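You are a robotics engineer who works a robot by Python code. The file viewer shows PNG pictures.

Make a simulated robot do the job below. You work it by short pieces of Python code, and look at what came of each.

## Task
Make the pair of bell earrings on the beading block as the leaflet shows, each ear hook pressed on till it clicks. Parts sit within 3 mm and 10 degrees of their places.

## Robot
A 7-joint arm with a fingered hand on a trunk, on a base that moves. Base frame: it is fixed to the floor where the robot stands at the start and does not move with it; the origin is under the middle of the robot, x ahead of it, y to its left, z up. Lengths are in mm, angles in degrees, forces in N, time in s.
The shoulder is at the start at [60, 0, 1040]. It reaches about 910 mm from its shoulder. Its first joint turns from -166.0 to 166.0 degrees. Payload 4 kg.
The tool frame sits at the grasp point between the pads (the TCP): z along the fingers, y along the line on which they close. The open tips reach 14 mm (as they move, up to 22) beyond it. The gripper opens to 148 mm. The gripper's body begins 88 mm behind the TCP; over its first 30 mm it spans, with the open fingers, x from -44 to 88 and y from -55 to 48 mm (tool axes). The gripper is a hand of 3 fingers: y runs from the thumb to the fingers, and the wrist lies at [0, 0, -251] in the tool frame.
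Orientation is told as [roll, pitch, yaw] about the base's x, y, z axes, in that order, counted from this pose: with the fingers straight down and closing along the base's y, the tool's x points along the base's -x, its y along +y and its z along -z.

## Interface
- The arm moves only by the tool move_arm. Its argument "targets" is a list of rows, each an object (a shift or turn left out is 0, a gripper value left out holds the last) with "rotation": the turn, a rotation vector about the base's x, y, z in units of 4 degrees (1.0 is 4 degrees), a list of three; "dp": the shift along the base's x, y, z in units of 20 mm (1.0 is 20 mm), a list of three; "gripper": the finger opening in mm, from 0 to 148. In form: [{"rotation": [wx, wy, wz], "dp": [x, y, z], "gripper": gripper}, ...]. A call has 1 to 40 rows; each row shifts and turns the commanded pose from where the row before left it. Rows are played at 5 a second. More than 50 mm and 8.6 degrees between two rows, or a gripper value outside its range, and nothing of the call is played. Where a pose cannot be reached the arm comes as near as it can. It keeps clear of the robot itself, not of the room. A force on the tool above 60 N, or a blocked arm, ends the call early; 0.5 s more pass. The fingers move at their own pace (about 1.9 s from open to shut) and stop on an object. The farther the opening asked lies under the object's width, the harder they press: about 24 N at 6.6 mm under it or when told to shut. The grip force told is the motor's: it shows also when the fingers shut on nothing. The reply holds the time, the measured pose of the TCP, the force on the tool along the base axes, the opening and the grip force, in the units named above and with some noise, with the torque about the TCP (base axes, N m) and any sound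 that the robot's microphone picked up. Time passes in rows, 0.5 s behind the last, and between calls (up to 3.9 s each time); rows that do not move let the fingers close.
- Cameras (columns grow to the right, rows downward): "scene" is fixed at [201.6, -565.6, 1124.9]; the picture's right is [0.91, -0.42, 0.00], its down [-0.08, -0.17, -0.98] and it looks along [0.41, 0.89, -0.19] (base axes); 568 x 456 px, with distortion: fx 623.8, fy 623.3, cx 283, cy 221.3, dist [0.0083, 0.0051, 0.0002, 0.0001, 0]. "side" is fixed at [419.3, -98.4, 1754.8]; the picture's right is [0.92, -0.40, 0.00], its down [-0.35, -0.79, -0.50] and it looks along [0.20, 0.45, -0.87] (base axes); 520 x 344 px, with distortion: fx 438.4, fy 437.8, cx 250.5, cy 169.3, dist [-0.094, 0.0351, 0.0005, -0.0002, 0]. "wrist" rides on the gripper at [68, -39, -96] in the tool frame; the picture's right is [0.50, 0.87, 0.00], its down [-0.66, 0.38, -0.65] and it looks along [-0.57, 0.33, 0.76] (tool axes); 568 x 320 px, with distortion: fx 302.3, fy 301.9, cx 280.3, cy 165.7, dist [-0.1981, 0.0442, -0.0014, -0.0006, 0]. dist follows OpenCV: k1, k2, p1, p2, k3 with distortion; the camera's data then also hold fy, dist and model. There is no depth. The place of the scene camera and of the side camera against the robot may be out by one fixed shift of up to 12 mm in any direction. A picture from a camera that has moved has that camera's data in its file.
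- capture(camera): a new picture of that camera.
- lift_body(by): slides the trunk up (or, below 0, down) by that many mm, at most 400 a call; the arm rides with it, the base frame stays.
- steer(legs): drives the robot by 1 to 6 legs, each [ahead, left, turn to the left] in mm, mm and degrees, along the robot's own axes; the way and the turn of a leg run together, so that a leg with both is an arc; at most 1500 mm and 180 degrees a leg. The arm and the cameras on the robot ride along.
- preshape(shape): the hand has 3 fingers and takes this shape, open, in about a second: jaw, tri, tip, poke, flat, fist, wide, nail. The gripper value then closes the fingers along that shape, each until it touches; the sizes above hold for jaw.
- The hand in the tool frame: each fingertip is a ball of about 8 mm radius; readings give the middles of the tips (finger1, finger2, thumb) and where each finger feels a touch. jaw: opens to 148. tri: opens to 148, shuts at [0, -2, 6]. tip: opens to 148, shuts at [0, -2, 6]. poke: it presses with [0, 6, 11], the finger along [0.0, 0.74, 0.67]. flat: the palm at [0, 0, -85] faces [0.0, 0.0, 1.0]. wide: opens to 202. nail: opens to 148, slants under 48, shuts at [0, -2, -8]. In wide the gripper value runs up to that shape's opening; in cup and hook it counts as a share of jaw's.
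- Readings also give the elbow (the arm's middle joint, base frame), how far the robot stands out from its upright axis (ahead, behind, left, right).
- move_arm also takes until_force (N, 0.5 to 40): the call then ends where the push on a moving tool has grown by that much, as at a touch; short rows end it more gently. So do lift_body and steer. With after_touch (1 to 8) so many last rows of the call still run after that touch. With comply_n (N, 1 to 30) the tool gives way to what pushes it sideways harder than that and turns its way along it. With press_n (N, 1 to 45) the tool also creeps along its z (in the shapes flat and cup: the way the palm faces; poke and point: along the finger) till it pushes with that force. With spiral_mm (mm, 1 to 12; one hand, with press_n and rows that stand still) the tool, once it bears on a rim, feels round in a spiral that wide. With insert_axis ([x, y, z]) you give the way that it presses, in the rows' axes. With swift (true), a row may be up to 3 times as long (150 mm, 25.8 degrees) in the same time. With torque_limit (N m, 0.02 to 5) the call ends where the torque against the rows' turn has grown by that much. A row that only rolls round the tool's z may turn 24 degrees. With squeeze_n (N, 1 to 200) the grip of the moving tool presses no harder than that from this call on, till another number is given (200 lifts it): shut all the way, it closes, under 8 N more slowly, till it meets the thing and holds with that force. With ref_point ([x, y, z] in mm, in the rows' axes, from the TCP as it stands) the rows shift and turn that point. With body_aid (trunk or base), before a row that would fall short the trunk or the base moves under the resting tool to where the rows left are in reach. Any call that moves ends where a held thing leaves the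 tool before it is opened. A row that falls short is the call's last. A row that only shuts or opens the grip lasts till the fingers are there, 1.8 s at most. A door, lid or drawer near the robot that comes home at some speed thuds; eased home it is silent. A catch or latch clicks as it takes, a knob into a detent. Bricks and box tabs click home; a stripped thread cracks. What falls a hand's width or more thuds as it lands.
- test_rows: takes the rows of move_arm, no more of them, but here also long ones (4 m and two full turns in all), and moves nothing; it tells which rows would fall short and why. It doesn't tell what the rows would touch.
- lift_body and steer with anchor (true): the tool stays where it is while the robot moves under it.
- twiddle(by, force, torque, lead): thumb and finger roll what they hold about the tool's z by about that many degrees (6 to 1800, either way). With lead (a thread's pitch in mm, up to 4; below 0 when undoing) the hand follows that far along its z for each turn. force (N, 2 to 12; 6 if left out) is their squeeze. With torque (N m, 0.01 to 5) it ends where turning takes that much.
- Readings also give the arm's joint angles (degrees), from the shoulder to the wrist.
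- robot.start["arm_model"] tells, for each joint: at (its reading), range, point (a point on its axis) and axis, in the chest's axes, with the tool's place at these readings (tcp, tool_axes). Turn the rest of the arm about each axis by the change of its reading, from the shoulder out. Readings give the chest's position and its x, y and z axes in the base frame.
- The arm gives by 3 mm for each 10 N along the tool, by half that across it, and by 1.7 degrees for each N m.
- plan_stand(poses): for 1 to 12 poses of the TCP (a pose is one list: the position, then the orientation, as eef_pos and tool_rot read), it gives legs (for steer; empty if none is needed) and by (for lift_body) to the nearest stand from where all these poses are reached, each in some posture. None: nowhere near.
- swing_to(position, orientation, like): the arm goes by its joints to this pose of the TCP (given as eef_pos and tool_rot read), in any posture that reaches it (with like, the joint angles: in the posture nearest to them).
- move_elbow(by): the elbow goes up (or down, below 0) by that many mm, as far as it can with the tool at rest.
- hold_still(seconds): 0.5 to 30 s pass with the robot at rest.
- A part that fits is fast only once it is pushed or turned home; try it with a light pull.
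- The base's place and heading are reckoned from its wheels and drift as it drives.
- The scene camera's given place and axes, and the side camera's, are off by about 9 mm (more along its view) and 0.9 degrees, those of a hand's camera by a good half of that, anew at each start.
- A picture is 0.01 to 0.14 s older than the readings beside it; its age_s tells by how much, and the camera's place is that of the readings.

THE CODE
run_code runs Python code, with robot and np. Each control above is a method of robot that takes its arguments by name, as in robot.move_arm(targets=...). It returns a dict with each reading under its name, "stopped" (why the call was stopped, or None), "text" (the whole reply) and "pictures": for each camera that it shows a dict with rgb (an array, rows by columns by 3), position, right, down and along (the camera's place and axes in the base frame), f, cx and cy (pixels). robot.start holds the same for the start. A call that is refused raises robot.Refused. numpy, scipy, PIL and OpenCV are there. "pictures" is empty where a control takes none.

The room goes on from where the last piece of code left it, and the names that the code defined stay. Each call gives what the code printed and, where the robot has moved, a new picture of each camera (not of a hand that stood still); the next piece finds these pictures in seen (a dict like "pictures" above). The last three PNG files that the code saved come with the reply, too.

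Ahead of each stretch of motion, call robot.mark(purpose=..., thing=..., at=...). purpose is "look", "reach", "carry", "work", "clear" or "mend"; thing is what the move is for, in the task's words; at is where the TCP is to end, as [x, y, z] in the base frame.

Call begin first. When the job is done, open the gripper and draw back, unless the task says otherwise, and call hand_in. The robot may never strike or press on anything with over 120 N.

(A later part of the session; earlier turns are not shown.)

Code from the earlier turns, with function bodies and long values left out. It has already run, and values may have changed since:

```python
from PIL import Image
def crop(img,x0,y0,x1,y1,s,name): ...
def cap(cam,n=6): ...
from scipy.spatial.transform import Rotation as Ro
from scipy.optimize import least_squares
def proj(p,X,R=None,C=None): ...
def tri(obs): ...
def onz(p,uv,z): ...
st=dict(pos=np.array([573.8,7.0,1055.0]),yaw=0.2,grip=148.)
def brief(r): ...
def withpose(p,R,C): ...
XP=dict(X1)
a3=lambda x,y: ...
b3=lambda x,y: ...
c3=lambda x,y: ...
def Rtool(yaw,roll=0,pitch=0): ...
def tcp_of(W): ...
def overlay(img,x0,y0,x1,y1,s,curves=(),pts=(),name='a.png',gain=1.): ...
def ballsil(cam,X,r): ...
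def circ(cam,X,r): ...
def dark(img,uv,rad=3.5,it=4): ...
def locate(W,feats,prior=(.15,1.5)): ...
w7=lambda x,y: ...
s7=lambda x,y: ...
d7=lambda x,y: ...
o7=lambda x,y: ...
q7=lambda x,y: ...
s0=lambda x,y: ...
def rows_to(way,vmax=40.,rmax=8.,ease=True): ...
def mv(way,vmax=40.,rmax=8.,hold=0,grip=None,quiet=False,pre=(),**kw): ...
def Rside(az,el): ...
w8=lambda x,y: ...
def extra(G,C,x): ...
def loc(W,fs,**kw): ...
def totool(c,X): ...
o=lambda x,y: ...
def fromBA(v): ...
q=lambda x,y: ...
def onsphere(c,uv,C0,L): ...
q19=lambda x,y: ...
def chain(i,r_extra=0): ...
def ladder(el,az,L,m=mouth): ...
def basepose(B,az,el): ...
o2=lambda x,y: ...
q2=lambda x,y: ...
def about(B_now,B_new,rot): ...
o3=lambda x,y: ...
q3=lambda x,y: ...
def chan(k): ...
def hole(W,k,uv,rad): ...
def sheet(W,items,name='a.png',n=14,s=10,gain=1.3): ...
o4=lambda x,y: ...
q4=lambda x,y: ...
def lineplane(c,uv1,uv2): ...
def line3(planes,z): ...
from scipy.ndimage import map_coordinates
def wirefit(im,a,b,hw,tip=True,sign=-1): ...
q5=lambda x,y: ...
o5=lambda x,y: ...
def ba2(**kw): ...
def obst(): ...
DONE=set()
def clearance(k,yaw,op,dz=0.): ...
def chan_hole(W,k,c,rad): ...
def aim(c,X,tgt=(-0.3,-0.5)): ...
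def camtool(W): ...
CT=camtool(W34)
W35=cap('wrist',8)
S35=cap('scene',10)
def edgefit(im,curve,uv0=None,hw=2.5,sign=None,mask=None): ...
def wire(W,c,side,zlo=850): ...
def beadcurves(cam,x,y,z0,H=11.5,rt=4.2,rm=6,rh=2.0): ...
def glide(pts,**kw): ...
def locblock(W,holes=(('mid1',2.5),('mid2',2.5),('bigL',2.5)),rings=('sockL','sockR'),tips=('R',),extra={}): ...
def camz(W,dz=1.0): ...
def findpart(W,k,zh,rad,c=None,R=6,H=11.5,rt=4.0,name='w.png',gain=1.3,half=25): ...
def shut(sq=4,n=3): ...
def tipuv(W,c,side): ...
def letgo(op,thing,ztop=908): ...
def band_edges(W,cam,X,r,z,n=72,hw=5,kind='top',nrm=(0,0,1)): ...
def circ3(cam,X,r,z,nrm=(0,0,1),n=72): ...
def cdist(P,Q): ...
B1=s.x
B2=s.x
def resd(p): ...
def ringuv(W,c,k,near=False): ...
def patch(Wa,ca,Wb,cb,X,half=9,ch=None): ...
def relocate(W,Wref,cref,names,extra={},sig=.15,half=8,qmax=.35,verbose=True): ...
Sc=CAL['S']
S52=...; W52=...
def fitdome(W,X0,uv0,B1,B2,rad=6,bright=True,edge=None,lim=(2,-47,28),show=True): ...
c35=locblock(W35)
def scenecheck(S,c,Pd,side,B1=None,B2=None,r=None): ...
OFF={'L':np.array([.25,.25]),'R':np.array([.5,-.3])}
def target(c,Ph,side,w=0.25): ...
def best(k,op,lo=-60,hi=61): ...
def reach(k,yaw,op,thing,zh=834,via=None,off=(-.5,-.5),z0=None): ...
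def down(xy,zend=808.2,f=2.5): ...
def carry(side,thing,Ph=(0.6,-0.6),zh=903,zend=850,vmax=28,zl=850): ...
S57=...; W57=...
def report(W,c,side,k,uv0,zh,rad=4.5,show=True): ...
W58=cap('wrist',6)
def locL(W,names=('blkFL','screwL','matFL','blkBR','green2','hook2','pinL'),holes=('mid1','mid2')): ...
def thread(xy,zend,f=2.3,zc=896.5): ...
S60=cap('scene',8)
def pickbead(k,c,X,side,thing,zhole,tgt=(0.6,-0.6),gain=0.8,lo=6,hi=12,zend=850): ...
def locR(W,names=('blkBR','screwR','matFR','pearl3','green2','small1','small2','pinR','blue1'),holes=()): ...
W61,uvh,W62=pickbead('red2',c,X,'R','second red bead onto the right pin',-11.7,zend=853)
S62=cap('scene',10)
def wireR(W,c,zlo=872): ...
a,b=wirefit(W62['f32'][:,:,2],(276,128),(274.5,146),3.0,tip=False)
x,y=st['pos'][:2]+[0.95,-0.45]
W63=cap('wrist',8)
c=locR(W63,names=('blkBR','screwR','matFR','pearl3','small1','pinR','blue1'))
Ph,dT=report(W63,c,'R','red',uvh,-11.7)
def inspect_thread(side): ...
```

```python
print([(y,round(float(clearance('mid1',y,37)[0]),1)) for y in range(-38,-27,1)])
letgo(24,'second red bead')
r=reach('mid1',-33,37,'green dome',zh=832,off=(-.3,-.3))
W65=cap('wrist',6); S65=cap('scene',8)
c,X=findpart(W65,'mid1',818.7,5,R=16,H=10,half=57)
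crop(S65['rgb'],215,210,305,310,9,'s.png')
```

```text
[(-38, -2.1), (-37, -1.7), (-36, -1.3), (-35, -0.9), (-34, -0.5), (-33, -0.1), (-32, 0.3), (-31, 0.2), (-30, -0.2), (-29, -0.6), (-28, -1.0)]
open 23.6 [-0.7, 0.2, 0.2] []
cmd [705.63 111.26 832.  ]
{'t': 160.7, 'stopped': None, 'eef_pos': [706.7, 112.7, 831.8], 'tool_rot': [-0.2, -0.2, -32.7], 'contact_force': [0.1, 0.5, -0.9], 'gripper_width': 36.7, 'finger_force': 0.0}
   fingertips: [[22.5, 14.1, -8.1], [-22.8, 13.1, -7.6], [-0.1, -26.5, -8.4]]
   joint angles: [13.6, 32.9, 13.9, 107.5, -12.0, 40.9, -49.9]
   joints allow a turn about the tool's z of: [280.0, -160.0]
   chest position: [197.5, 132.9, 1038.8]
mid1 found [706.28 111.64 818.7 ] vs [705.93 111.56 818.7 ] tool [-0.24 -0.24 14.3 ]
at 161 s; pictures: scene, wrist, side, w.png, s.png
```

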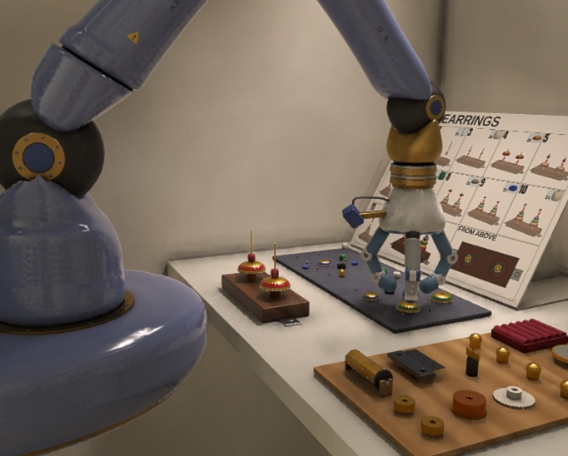

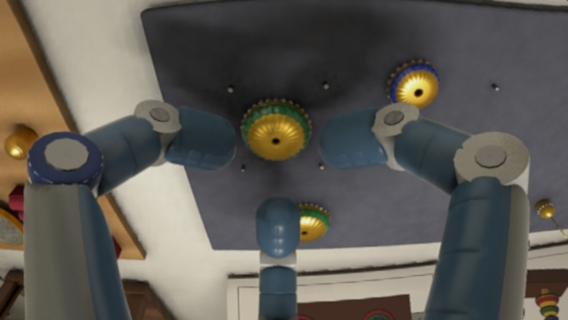

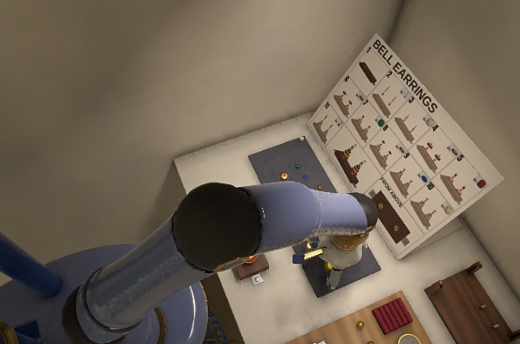

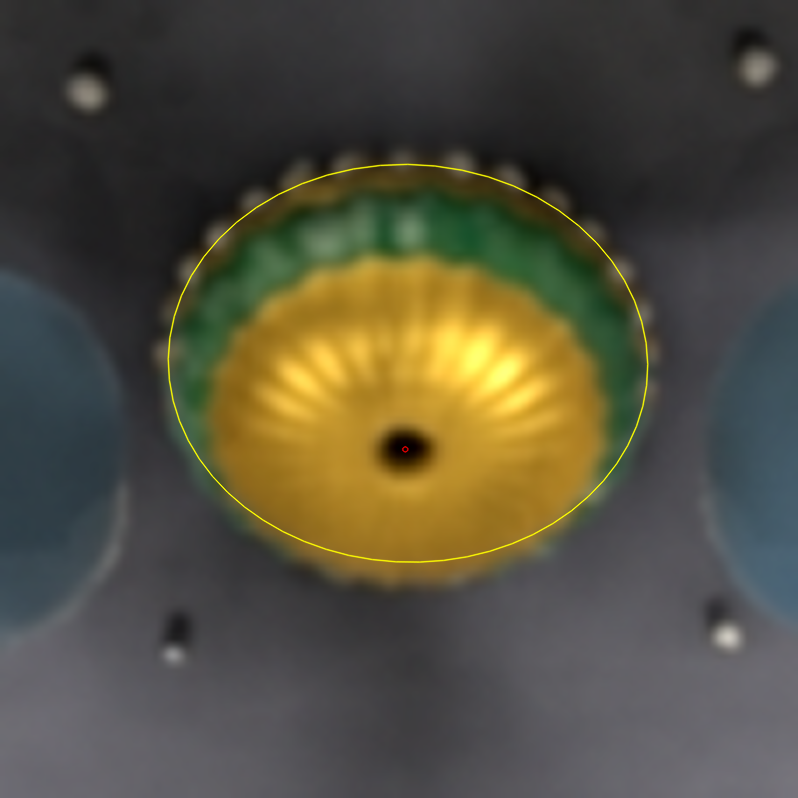

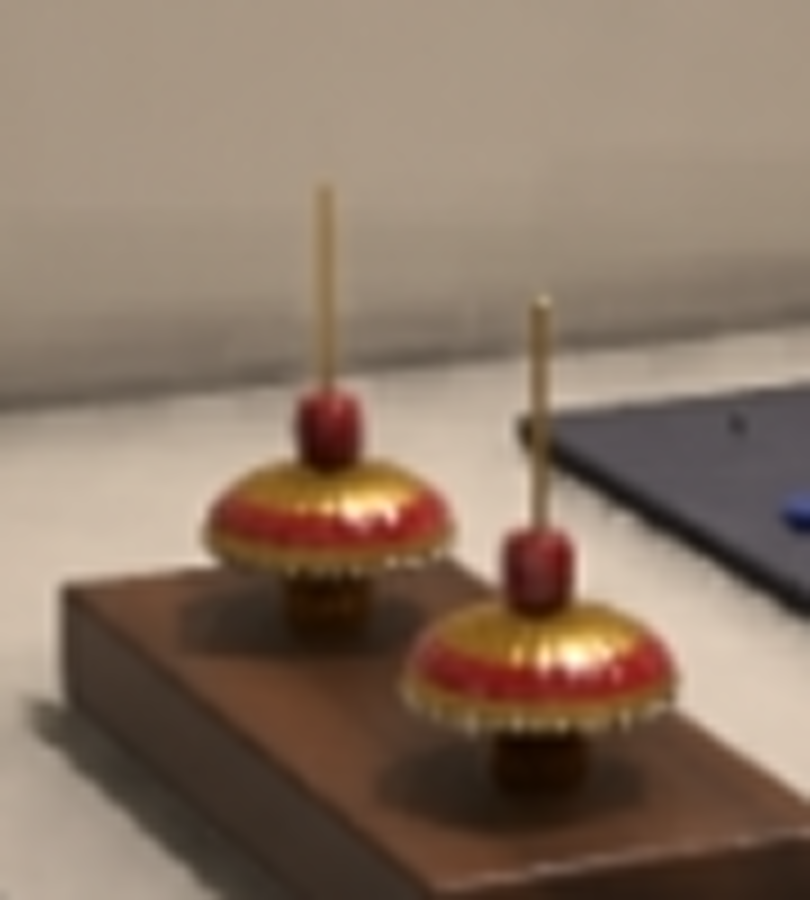

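```python
xy=st['pos'][:2]+0.7*(aim(c,X,(0.4,0.0))-st['pos'][:2]); print(xy)
down(xy,808.0)
if st['pos'][2]<811:
    r=shut(); W66=cap('wrist',6)
    uvh=dark(W66['f32'],proj(CT,[0.5,0,-9.7])[0],6); print(uvh,onz(CT,uvh,-9.7).round(2))
    robot.mark(purpose='carry',thing='green dome onto the right pin',at=[545,201.6,857])
    x,y,_=st['pos']; r=glide([(x,y,811),(x,y,816)])
    W67=cap('wrist',6); u2=dark(W67['f32'],uvh,6); print(u2,onz(CT,u2,-9.7).round(2))
    Image.fromarray(np.hstack([overlay(W['rgb'],215,100,340,215,7,name=None,gain=1.3) for W in (W66,W67)])).save('w.png')
```

```text
[705.97  110.815]
cmd [705.97 110.81 808.  ]
{'t': 162.4, 'stopped': None, 'eef_pos': [706.3, 112.4, 807.5], 'tool_rot': [-0.1, -0.3, -32.7], 'contact_force': [0.0, -0.3, 1.6], 'gripper_width': 37.3, 'finger_force': 0.0}
   fingertips: [[22.5, 14.1, -8.1], [-22.8, 13.1, -7.6], [-0.1, -26.5, -8.4]]
   touch: [[18.7, 11.2, 0.1], -, -]
   joint angles: [12.9, 35.7, 13.0, 107.8, -13.0, 37.6, -49.1]
   joints allow a turn about the tool's z of: [280.0, -160.0]
   chest position: [197.5, 132.9, 1038.8]
{'t': 163.7, 'stopped': None, 'eef_pos': [706.3, 112.3, 807.9], 'tool_rot': [-0.2, -0.4, -32.7], 'contact_force': [0.9, 0.8, 1.9], 'gripper_width': 27.1, 'finger_force': 3.7}
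   mean force: [0.07, 0.07, 0.64]
   fingertips: [[18.8, 10.7, -7.7], [-16.6, 10.9, -8.0], [0.0, -21.8, -8.2]]
   touch: [[14.7, 7.0, -1.9], [-12.3, 8.2, -3.4], [2.1, -16.3, -1.9]]
   joint angles: [12.9, 35.6, 13.0, 107.8, -13.0, 37.7, -49.1]
   joints allow a turn about the tool's z of: [280.0, -160.0]
   chest position: [197.5, 132.9, 1038.8]
[276.023 174.615] [[ 1.26 -0.42 -9.7 ]]
cmd [705.97 110.81 816.  ]
{'t': 164.3, 'stopped': None, 'eef_pos': [706.0, 112.2, 816.4], 'tool_rot': [-0.2, -0.4, -32.7], 'contact_force': [1.0, -0.2, -0.2], 'gripper_width': 26.7, 'finger_force': 3.9}
   fingertips: [[18.0, 11.7, -7.8], [-16.6, 10.9, -8.0], [0.0, -21.8, -8.2]]
   touch: [[14.7, 7.0, -0.5], [-12.1, 7.6, -2.0], [2.2, -17.1, -0.6]]
   joint angles: [13.1, 34.5, 13.3, 108.0, -12.7, 38.6, -49.3]
   joints allow a turn about the tool's z of: [280.0, -160.0]
   chest position: [197.4, 132.9, 1038.7]
[276.733 172.83 ] [[ 2.19 -0.64 -9.7 ]]
at 164 s; pictures: scene, wrist, side, w.png
```

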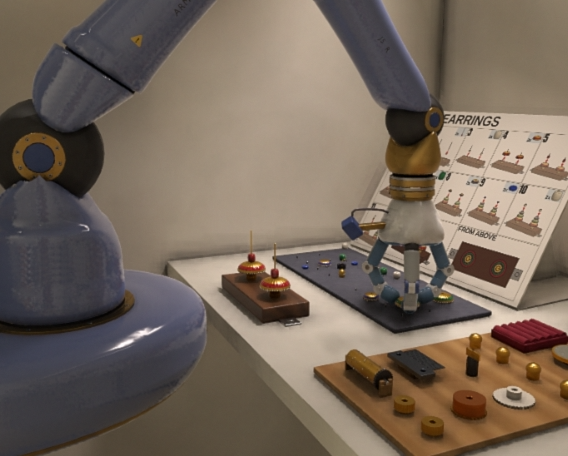

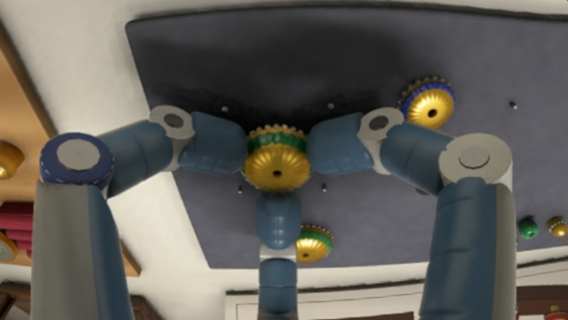

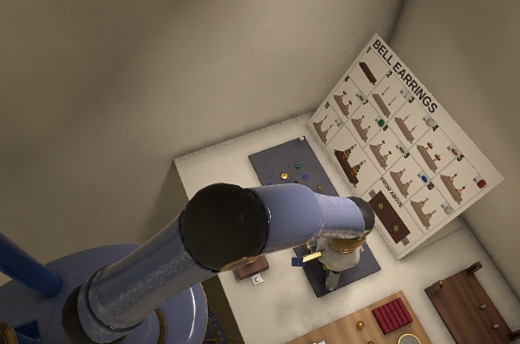

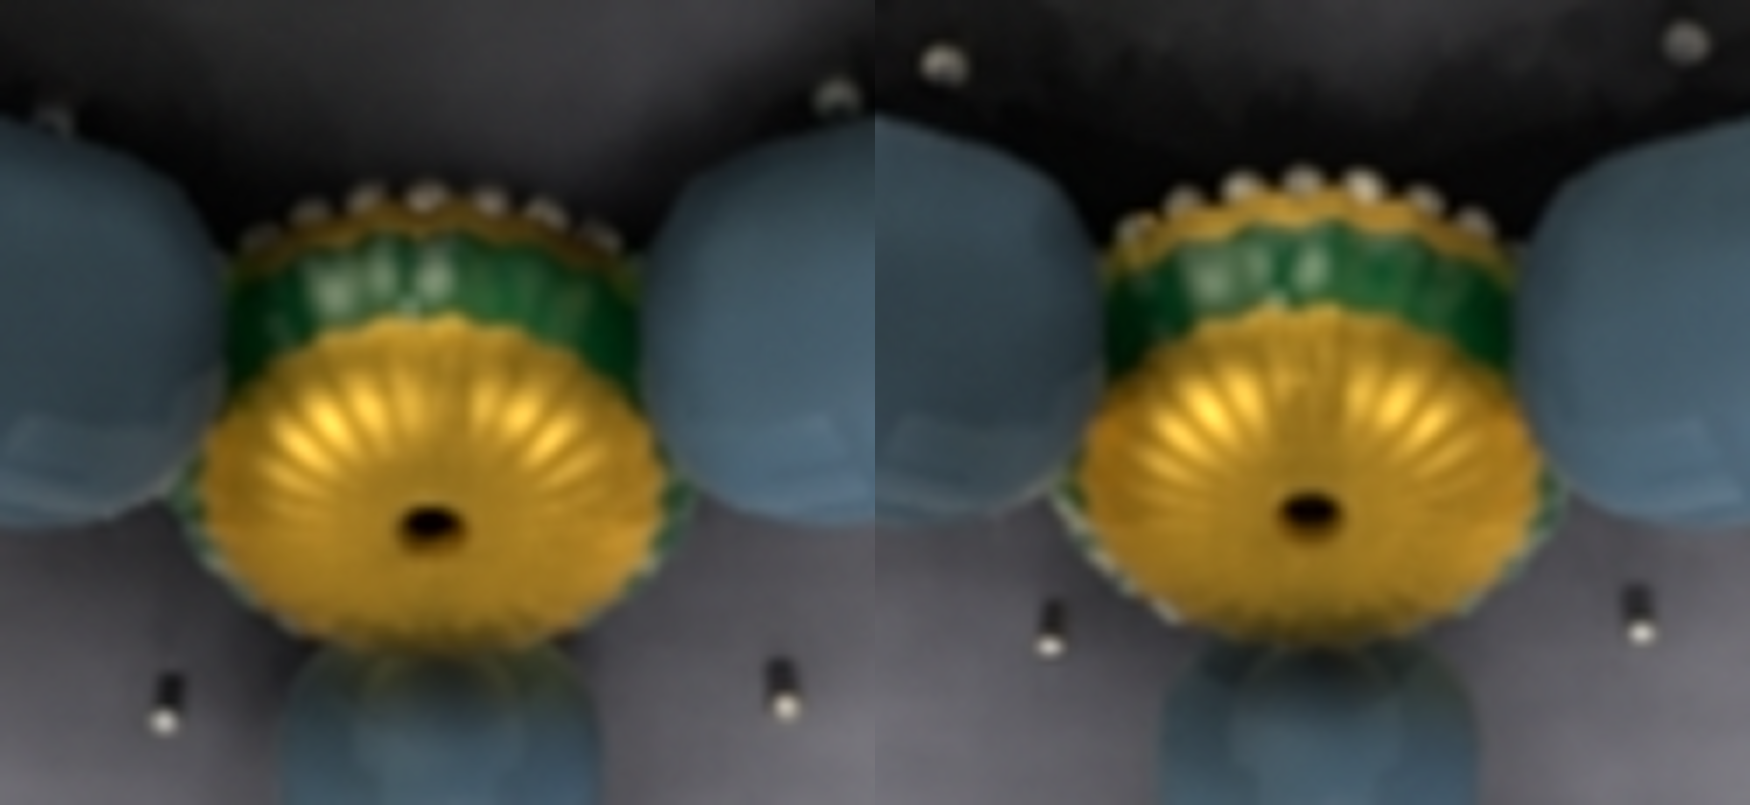

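```python
x,y,_=st['pos']; r=glide([(x,y,818),(x,y,820),(x,y,822)])
W68=cap('wrist',6); u3=dark(W68['f32'],u2,6); print(u3,onz(CT,u3,-9.7).round(2))
Image.fromarray(np.hstack([overlay(W['rgb'],215,100,340,215,7,name=None,gain=1.3) for W in (W67,W68)])).save('w.png')
```

```text
cmd [705.97 110.81 822.  ]
{'t': 165.3, 'stopped': None, 'eef_pos': [706.4, 112.1, 822.9], 'tool_rot': [-0.1, -0.4, -32.7], 'contact_force': [0.4, 0.6, -0.7], 'gripper_width': 26.7, 'finger_force': 4.4}
   fingertips: [[18.0, 11.7, -7.8], [-16.6, 10.9, -8.0], [0.0, -21.8, -8.2]]
   touch: [[14.4, 6.1, -1.6], [-12.0, 8.0, -0.8], [2.2, -16.9, -1.2]]
   joint angles: [13.4, 33.9, 13.6, 107.7, -12.4, 39.5, -49.6]
   joints allow a turn about the tool's z of: [280.0, -160.0]
   chest position: [197.6, 132.9, 1038.8]
[276.777 172.977] [[ 2.14 -0.59 -9.7 ]]
at 165 s; pictures: scene, wrist, side, w.png
```

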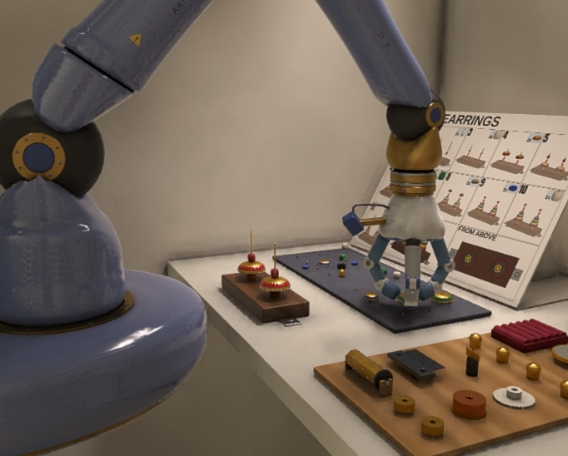

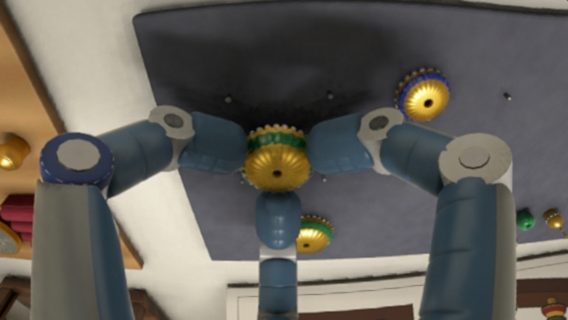

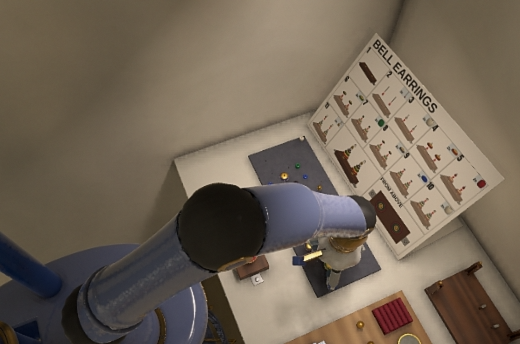

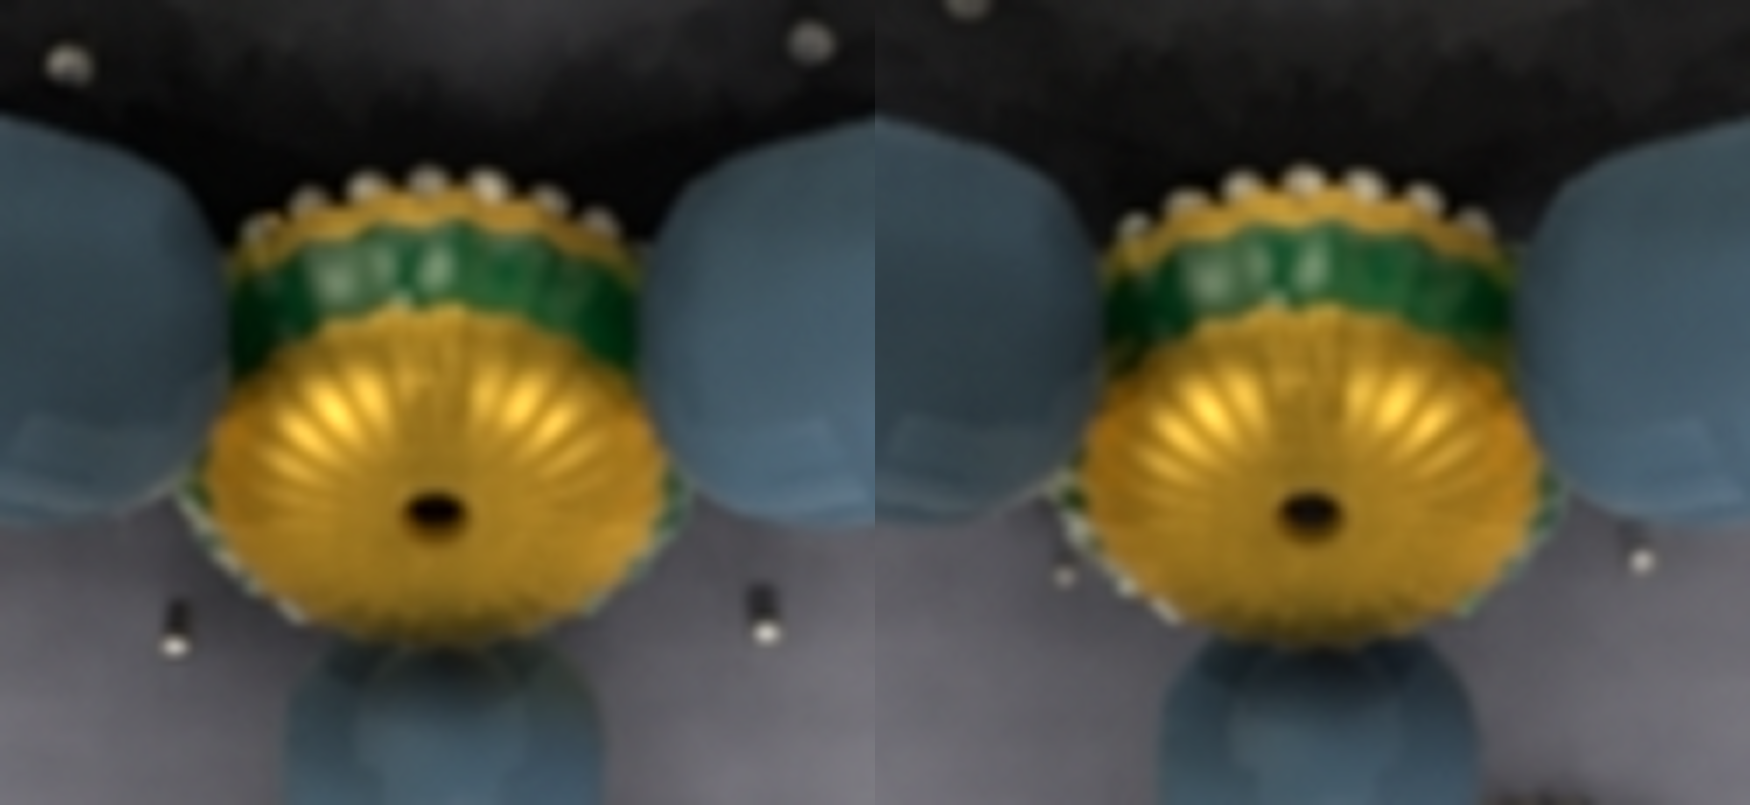

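```python
from scipy.interpolate import PchipInterpolator, splprep, splev
def smooth(pts,yaw1,v=12.,hold=0,ramp=3,**kw):
    """B-spline through control points (clamped), near-constant speed with ramps; yaw blended along the way"""
    from scipy.interpolate import BSpline
    P=np.vstack([st['pos'],np.array(pts,float)]); k=min(3,len(P)-1); kn=np.r_[[0]*k,np.linspace(0,1,len(P)-k+1),[1]*k]
    u=np.linspace(0,1,600); C=BSpline(kn,P,k)(u); s=np.r_[0,np.cumsum(np.linalg.norm(np.diff(C,axis=0),axis=1))]
    n=int(np.ceil(s[-1]/v))+ramp; w=np.minimum(1,np.minimum(np.arange(n)+1,n-np.arange(n))/(ramp+1)); t=np.r_[0,np.cumsum(w)]/w.sum()
    Q=np.array([np.interp(t*s[-1],s,C[:,i]) for i in range(3)]).T
    y0=np.degrees(Ro.from_matrix(st['R']@Rtool(0).T).as_rotvec()[2]); a,b=kw.pop('yawspan',(0.1,0.85)); f=np.clip((t-a)/(b-a),0,1); Y=y0+(yaw1-y0)*f*f*(3-2*f)
    rows=[dict(dp=[float(x) for x in (Q[i+1]-Q[i])/20],rotation=[0,0,float((Y[i+1]-Y[i])/4)]) for i in range(n)]+[dict(dp=[0,0,0])]*hold
    if kw.pop('dry',False): return Q,Y
    assert len(rows)<=40,len(rows)
    r=robot.move_arm(targets=rows,**kw); st.update(pos=P[-1].copy(),R=Rtool(yaw1),r=r)
    if r['stopped']: print('STOPPED',r['stopped']); st['pos']=np.array(r['eef_pos'],float)
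    print('cmd',st['pos'].round(2),len(rows),'rows'); brief(r); return r
DONE.add('mid1')
r=smooth([(706,110.8,855),(680,126,885),(640,148,902)],-14,v=12,yawspan=(.2,1))
W69=cap('wrist',6)
overlay(W69['rgb'],215,100,340,215,7,name='w.png',gain=1.3)
```

```text
cmd [640. 148. 902.] 13 rows
{'t': 168.4, 'stopped': None, 'eef_pos': [640.0, 149.9, 902.0], 'tool_rot': [0.1, -0.4, -13.9], 'contact_force': [0.1, -0.2, 0.5], 'gripper_width': 25.8, 'finger_force': 4.3}
   fingertips: [[17.8, 10.4, -8.2], [-16.6, 10.9, -8.0], [0.0, -21.8, -8.2]]
   touch: [[15.0, 6.1, 0.2], [-11.5, 8.1, -1.8], [1.5, -16.8, -1.1]]
   joint angles: [17.1, 16.6, 22.2, 119.2, -8.9, 45.4, -65.6]
   joints allow a turn about the tool's z of: [300.0, -150.0]
   chest position: [197.4, 133.0, 1038.7]
at 168 s; pictures: scene, wrist, side, w.png
```

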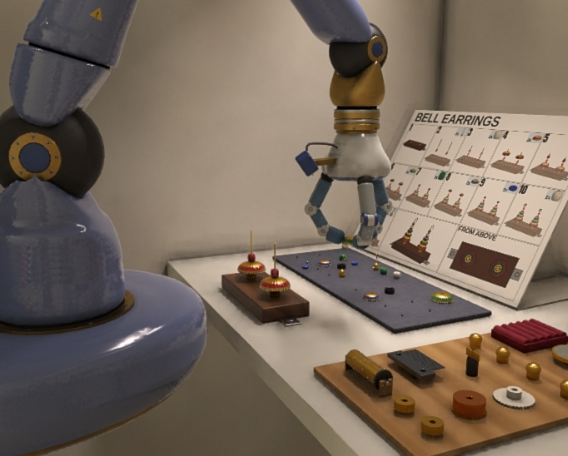

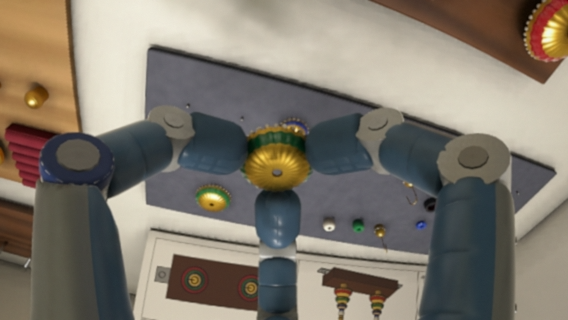

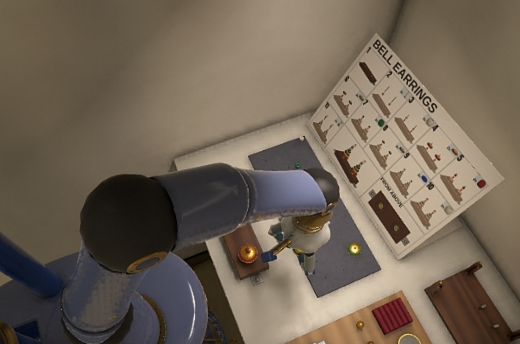

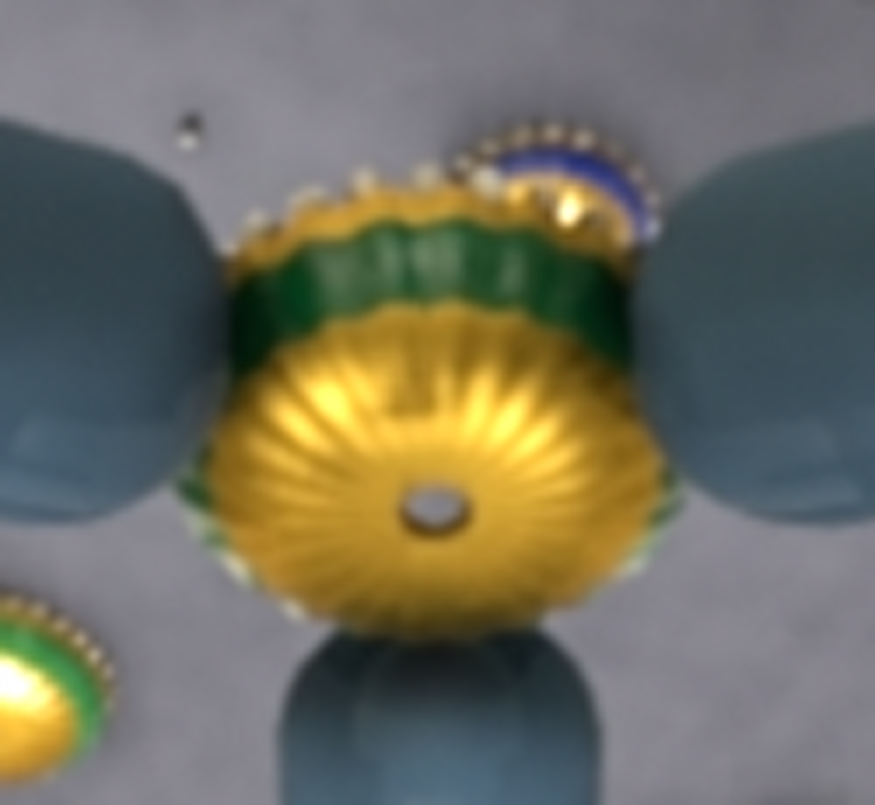

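```python
OFF['R']=np.array([.2,0.]); OFF['L']=np.array([0.05,0.05])
r=smooth([(590,176,920),(552,198,920),(545.9,201.8,912),(545.9,201.8,901)],0,v=12,hold=1,yawspan=(0,.7))
W70=cap('wrist',8); S70=cap('scene',10)
def mk_edges(feat,thr):
    def edges(W,cam,X,r,z,n=72,hw=4,kind='top',nrm=(0,0,1)):
        g=feat(W['f32'])
        P=circ3(cam,X,r,z,nrm,n); cen=P.mean(0); T=np.roll(P,-1,0)-np.roll(P,1,0); N=np.c_[T[:,1],-T[:,0]]; N/=np.linalg.norm(N,axis=1)[:,None]; N*=np.sign(((P-cen)*N).sum(1))[:,None]
        s=np.arange(-hw,hw+.01,.1); G=P[:,None,:]+s[None,:,None]*N[:,None,:]; v=map_coordinates(g,[G[...,1],G[...,0]],order=3); d=np.gradient(v,axis=1)*(-1 if kind=='top' else 1)
        w=np.clip(d-.6*d.max(1)[:,None],0,None); o=(w*s).sum(1)/(w.sum(1)+1e-9); ok=d.max(1)>thr
        return (P+o[:,None]*N)[ok]
    return edges
edgeG=mk_edges(lambda f:(f[:,:,0]-f[:,:,1])/(f[:,:,0]+f[:,:,1]+20),0.004)
def calband(W,X,edge,b1,b2,lim):
    u=proj(CT,X)[0]
    for _ in range(2):
        E=edge(W,CT,X,*b1); E=E[E[:,1]<u[1]+lim[0]]
        b1=least_squares(lambda p:cdist(circ3(CT,X,p[0],p[1],n=400),E),b1,loss='soft_l1',f_scale=.4).x
        E2=edge(W,CT,X,*b2,kind='low'); E2=E2[(E2[:,1]<u[1]+lim[1])&(np.abs(E2[:,0]-277)<lim[2])]; r2=b2[0]
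        b2=least_squares(lambda p:np.r_[cdist(circ3(CT,X,p[0],p[1],n=400),E2),(p[0]-r2)*3],b2,loss='soft_l1',f_scale=.4).x
    return b1,b2,overlay(W['rgb'],215,100,340,215,7,name=None,pts=[(E,(255,0,0)),(E2,(0,255,255))],curves=[(circ3(CT,X,*b1),(0,0,255)),(circ3(CT,X,*b2),(0,0,255))],gain=1.3)
limM=(0,-33,22)
M1,M2,t=calband(W66,onz(CT,(276.02,174.6),-9.7)[0],edgeG,B1*.785,B2*.785,limM); print(M1,M2); Image.fromarray(t).save('w0.png')
Pd=fitdome(W70,[0,0,-8.3],(276.5,172),M1,M2,edge=edgeG,lim=limM)
c=locR(W70,names=('blkBR','screwR','matFR','pearl3','small1','small2','pinR','blue1')); print({k:v.tolist() for k,v in c['res'].items()},c['tcp']-st['pos'])
scenecheck(S70,c,Pd,'R',M1,M2); xy=target(c,Pd,'R')
```

```text
cmd [545.9 201.8 901. ] 15 rows
{'t': 171.4, 'stopped': None, 'eef_pos': [545.0, 202.0, 899.8], 'tool_rot': [0.0, -0.3, 0.2], 'contact_force': [-0.4, -0.3, -1.3], 'gripper_width': 25.5, 'finger_force': 3.6}
   fingertips: [[17.9, 9.4, -7.3], [-16.6, 10.9, -8.0], [0.0, -21.8, -8.2]]
   touch: [[15.2, 6.9, -0.2], [-12.1, 8.3, 0.2], [1.8, -15.8, -0.9]]
   joint angles: [14.8, 3.9, 29.0, 136.0, -2.9, 40.4, -73.6]
   joints allow a turn about the tool's z of: [240.0, -100.0]
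   chest position: [197.5, 132.9, 1038.8]
[12.969  2.124] [15.854  4.736]
dome [ 0.04  1.32 -5.66] tilt [-1.2 -3.7] res 0.36 [278.61 171.32]
{'blkBR': [0.1, 0.0], 'screwR': [-0.12, -0.7], 'matFR': [-0.42, 0.22], 'pearl3': [0.03, -0.01], 'small1': [-0.3, 0.16], 'small2': [0.15, -0.09], 'pinR': [0.19, -0.01], 'blue1': [-0.41, 0.09]} [-0.426  0.242  0.519]
scene wire [273.78 258.87] [274.83 248.4 ] model [[274.24, 258.88], [274.21, 248.34]]
target cmd [545.01 200.08] shift [-0.89 -1.72] | by this view alone [-0.43 -1.9 ]
at 171 s; pictures: scene, wrist, side, w0.png, w.png, s.png
```

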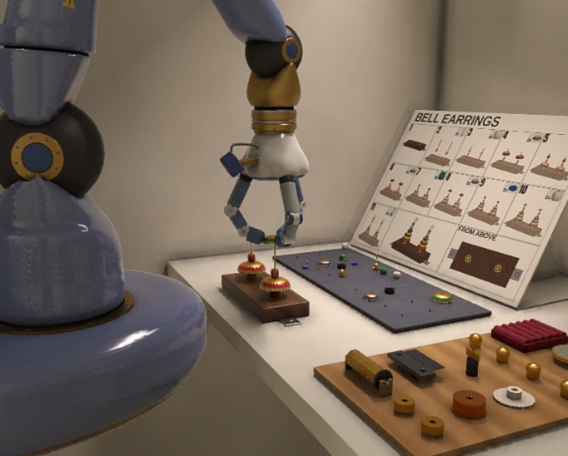

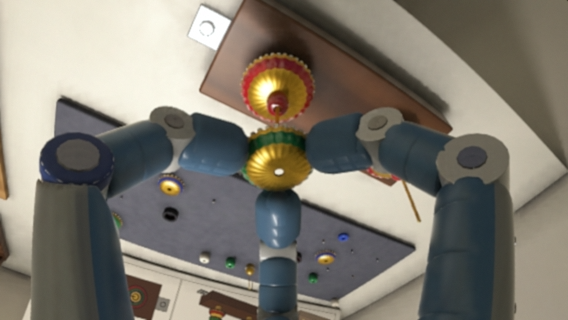

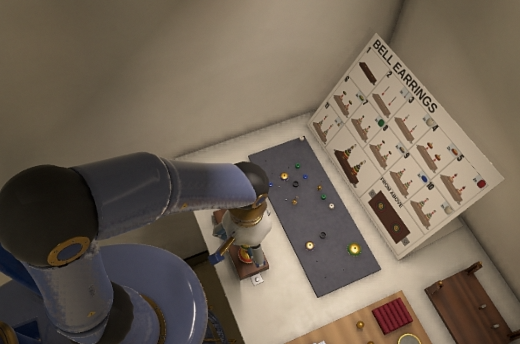

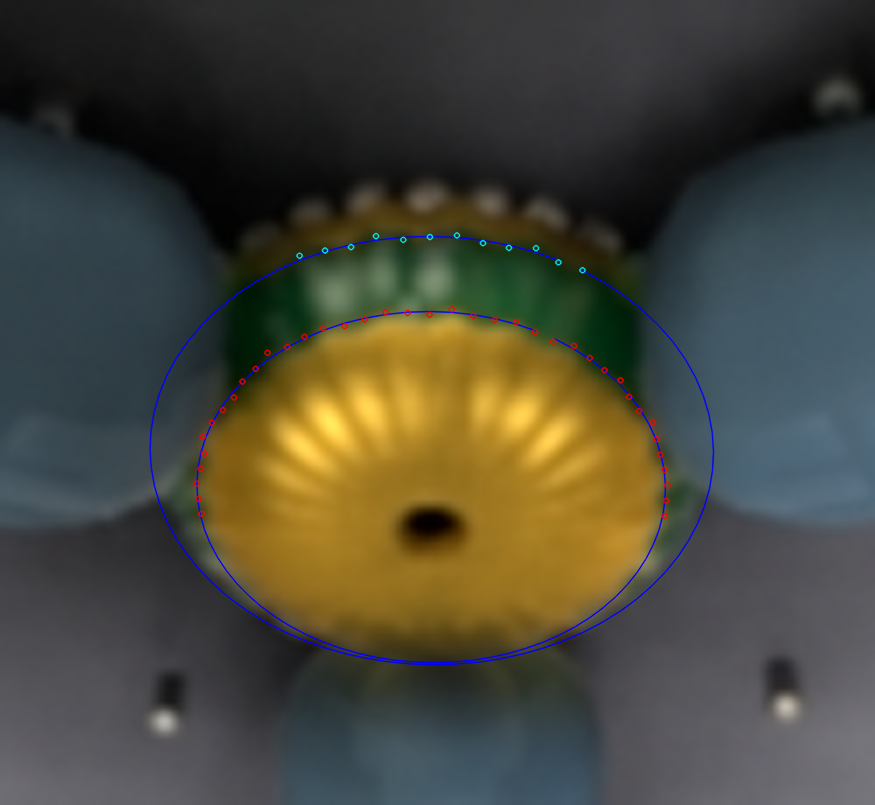

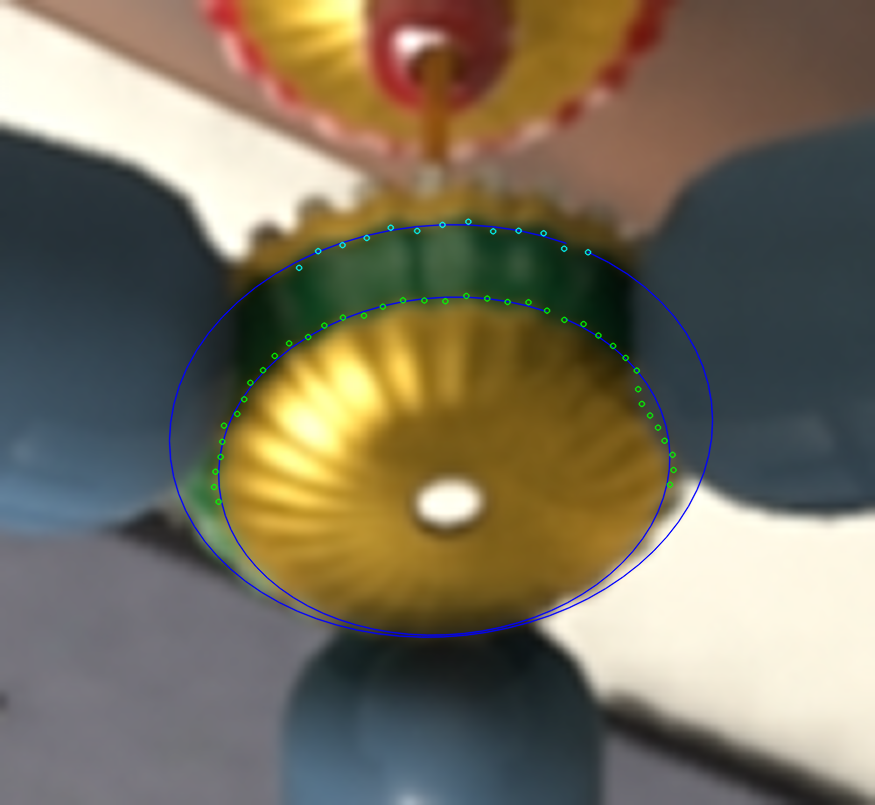

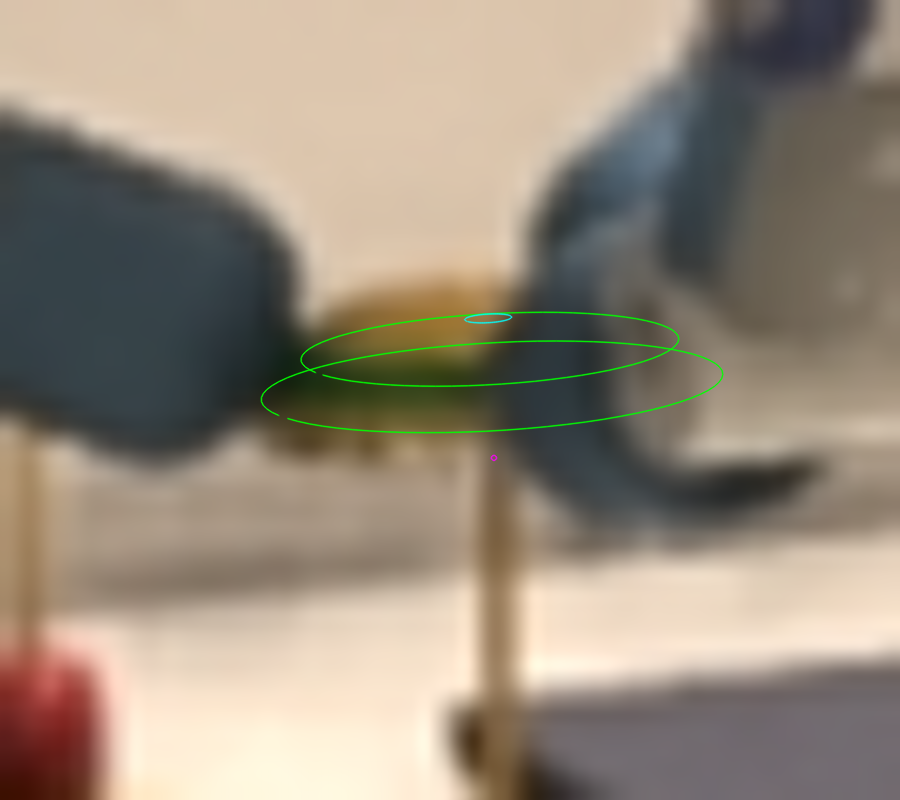

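```python
def domeov(S,Xd,nr,B1,B2,s=20):
    u=proj(Sc,Xd)[0]; x0,y0=int(u[0])-18,int(u[1])-8
    return overlay(S['rgb'],x0,y0,x0+36,y0+22,s,curves=[(circ3(Sc,Xd,*B,nr),(0,255,0)) for B in (B1,B2)]+[(circ3(Sc,Xd,1.6,0,nr),(0,255,255))],name=None,gain=1.3)
uvb=np.array([278.61,171.32]); nr=c['Rt']@np.array([Pd[3],Pd[4],1])
T=[domeov(S70,np.r_[XP['mid2'][:2],818.7],(0,0,-1),M1,M2),domeov(S65,np.r_[XP['mid2'][:2],818.7],(0,0,-1),M1,M2)]
for z in (908.0,909.0):
    Xw=onz(c,uvb,z)[0]; print(z,Xw,XP['tipR']-Xw); T.append(domeov(S70,Xw,nr,M1,M2))
Image.fromarray(np.vstack([np.hstack(T[:2]),np.hstack(T[2:])])).save('s.png')
ub=hole(W70,'red',(277,109),3.5); print(ub,onz(c,ub,861.5))
```

```text
908.0 [544.782 202.845 908.   ] [  0.168  -1.395 -10.2  ]
909.0 [543.995 202.4   909.   ] [  0.955  -0.95  -11.2  ]
[274.922 108.3  ] [[544.929 200.163 861.5  ]]
at 171 s; pictures: s.png
```

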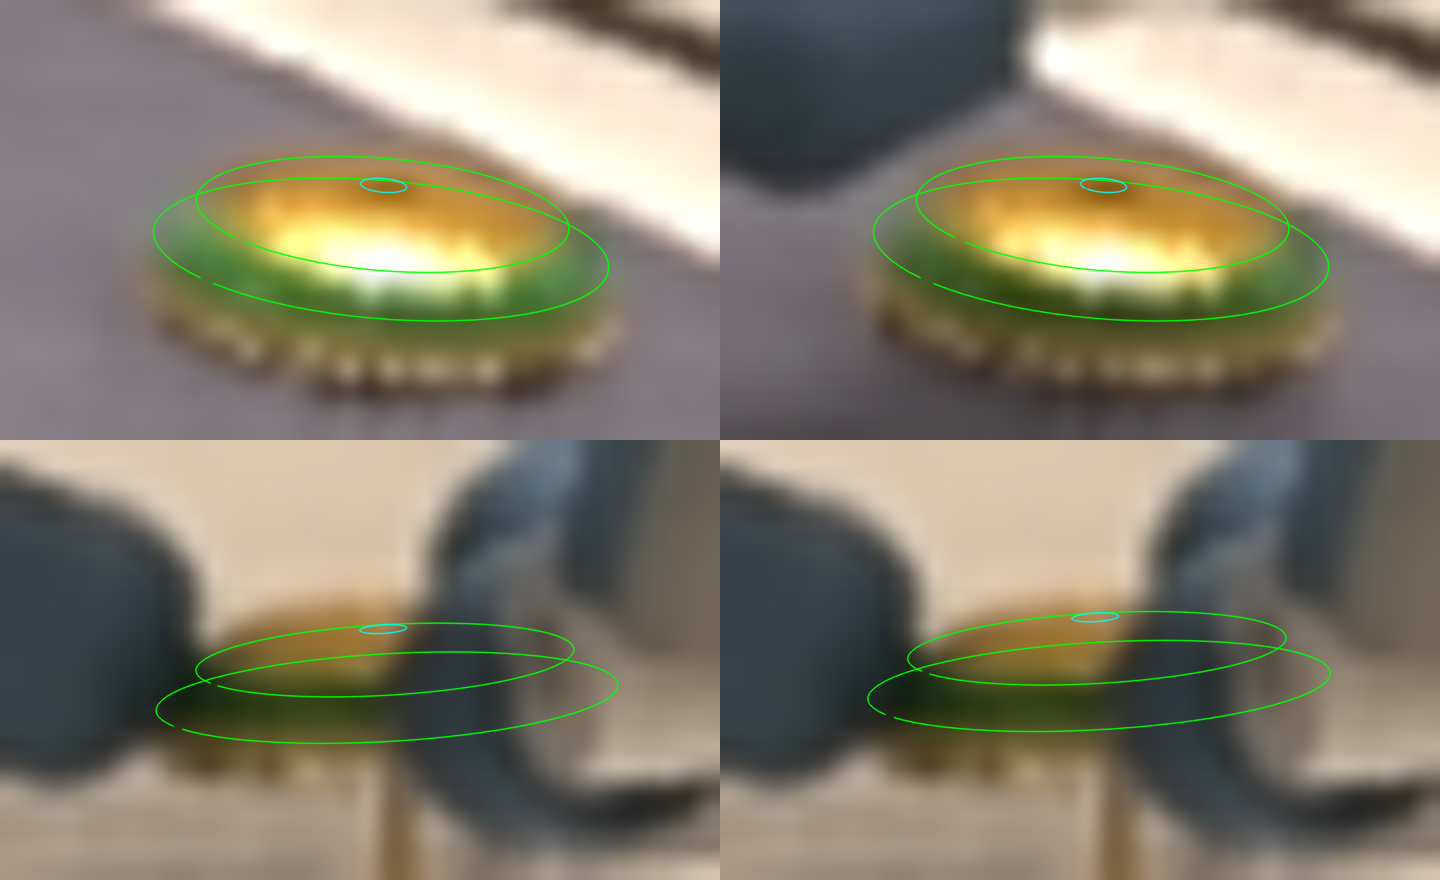

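```python
r=thread(st['pos'][:2]+[0.5,-0.8],858,zc=890)
W71,S71=inspect_thread('R')
```

```text
cmd [546.4 201.  858. ]
{'t': 174.5, 'stopped': None, 'eef_pos': [548.2, 202.0, 858.4], 'tool_rot': [0.1, -0.3, 0.2], 'contact_force': [0.1, 0.3, -0.5], 'gripper_width': 26.0, 'finger_force': 3.9}
   fingertips: [[18.0, 10.4, -8.4], [-16.6, 10.9, -8.0], [0.0, -21.8, -8.2]]
   touch: [[15.2, 7.4, -0.1], [-11.6, 9.7, -0.3], [1.9, -16.8, -0.6]]
   joint angles: [12.4, 11.0, 27.4, 138.3, -9.6, 31.9, -67.4]
   joints allow a turn about the tool's z of: [310.0, -160.0]
   chest position: [197.5, 132.9, 1038.8]
at 174 s; pictures: scene, wrist, side, w.png
```

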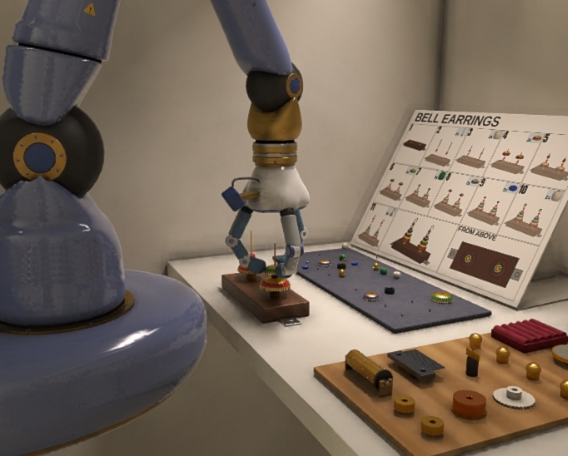

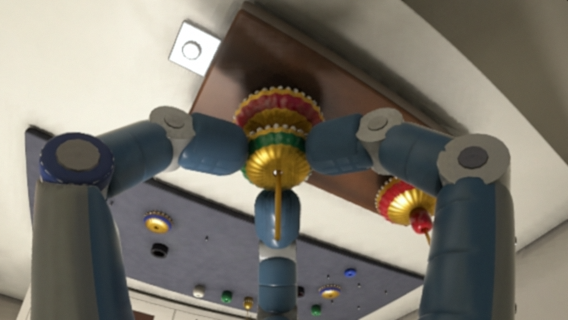

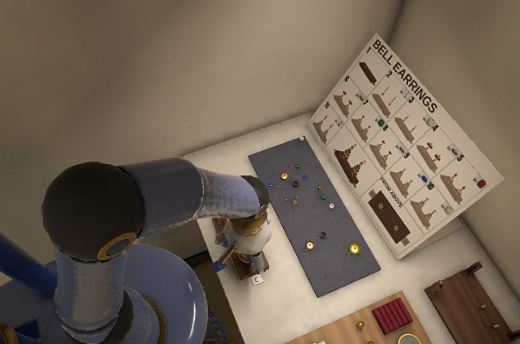

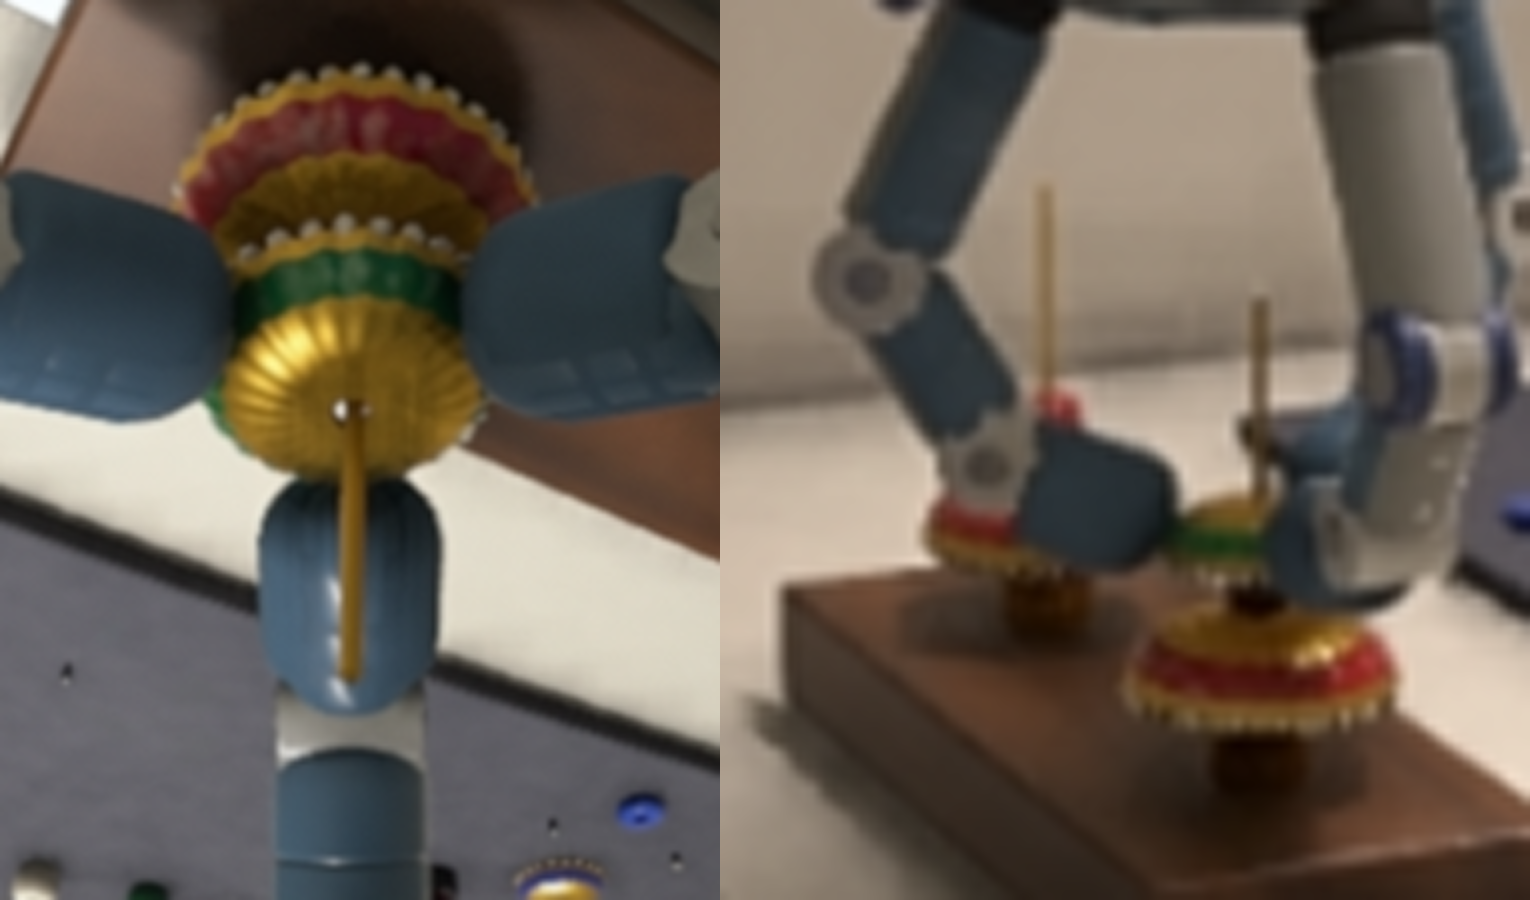

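```python
letgo(39,'green dome')
r=reach('mid2',-8,39,'second green dome',zh=832,off=(-.3,-.5))
W72=cap('wrist',6); S72=cap('scene',8)
c,X=findpart(W72,'mid2',818.7,5,R=16,H=10,half=57)
crop(S72['rgb'],215,210,305,310,9,'s.png')
```

```text
open 37.4 [-0.4, -0.1, -0.3] []
cmd [773.37 124.42 832.  ]
{'t': 178.6, 'stopped': None, 'eef_pos': [774.5, 126.3, 830.0], 'tool_rot': [-0.1, -0.5, -7.9], 'contact_force': [-1.0, -0.1, 0.6], 'gripper_width': 37.7, 'finger_force': 0.1}
   fingertips: [[24.5, 13.9, -8.1], [-23.9, 13.7, -7.9], [-0.2, -28.2, -8.2]]
   joint angles: [15.2, 42.6, 20.5, 90.8, -18.2, 49.4, -69.8]
   joints allow a turn about the tool's z of: [290.0, -130.0]
   chest position: [197.5, 132.9, 1039.0]
mid2 found [773.81 125.66 818.7 ] vs [773.67 124.92 818.7 ] tool [ 0.27  0.41 14.3 ]
at 179 s; pictures: scene, wrist, side, w.png, s.png
```

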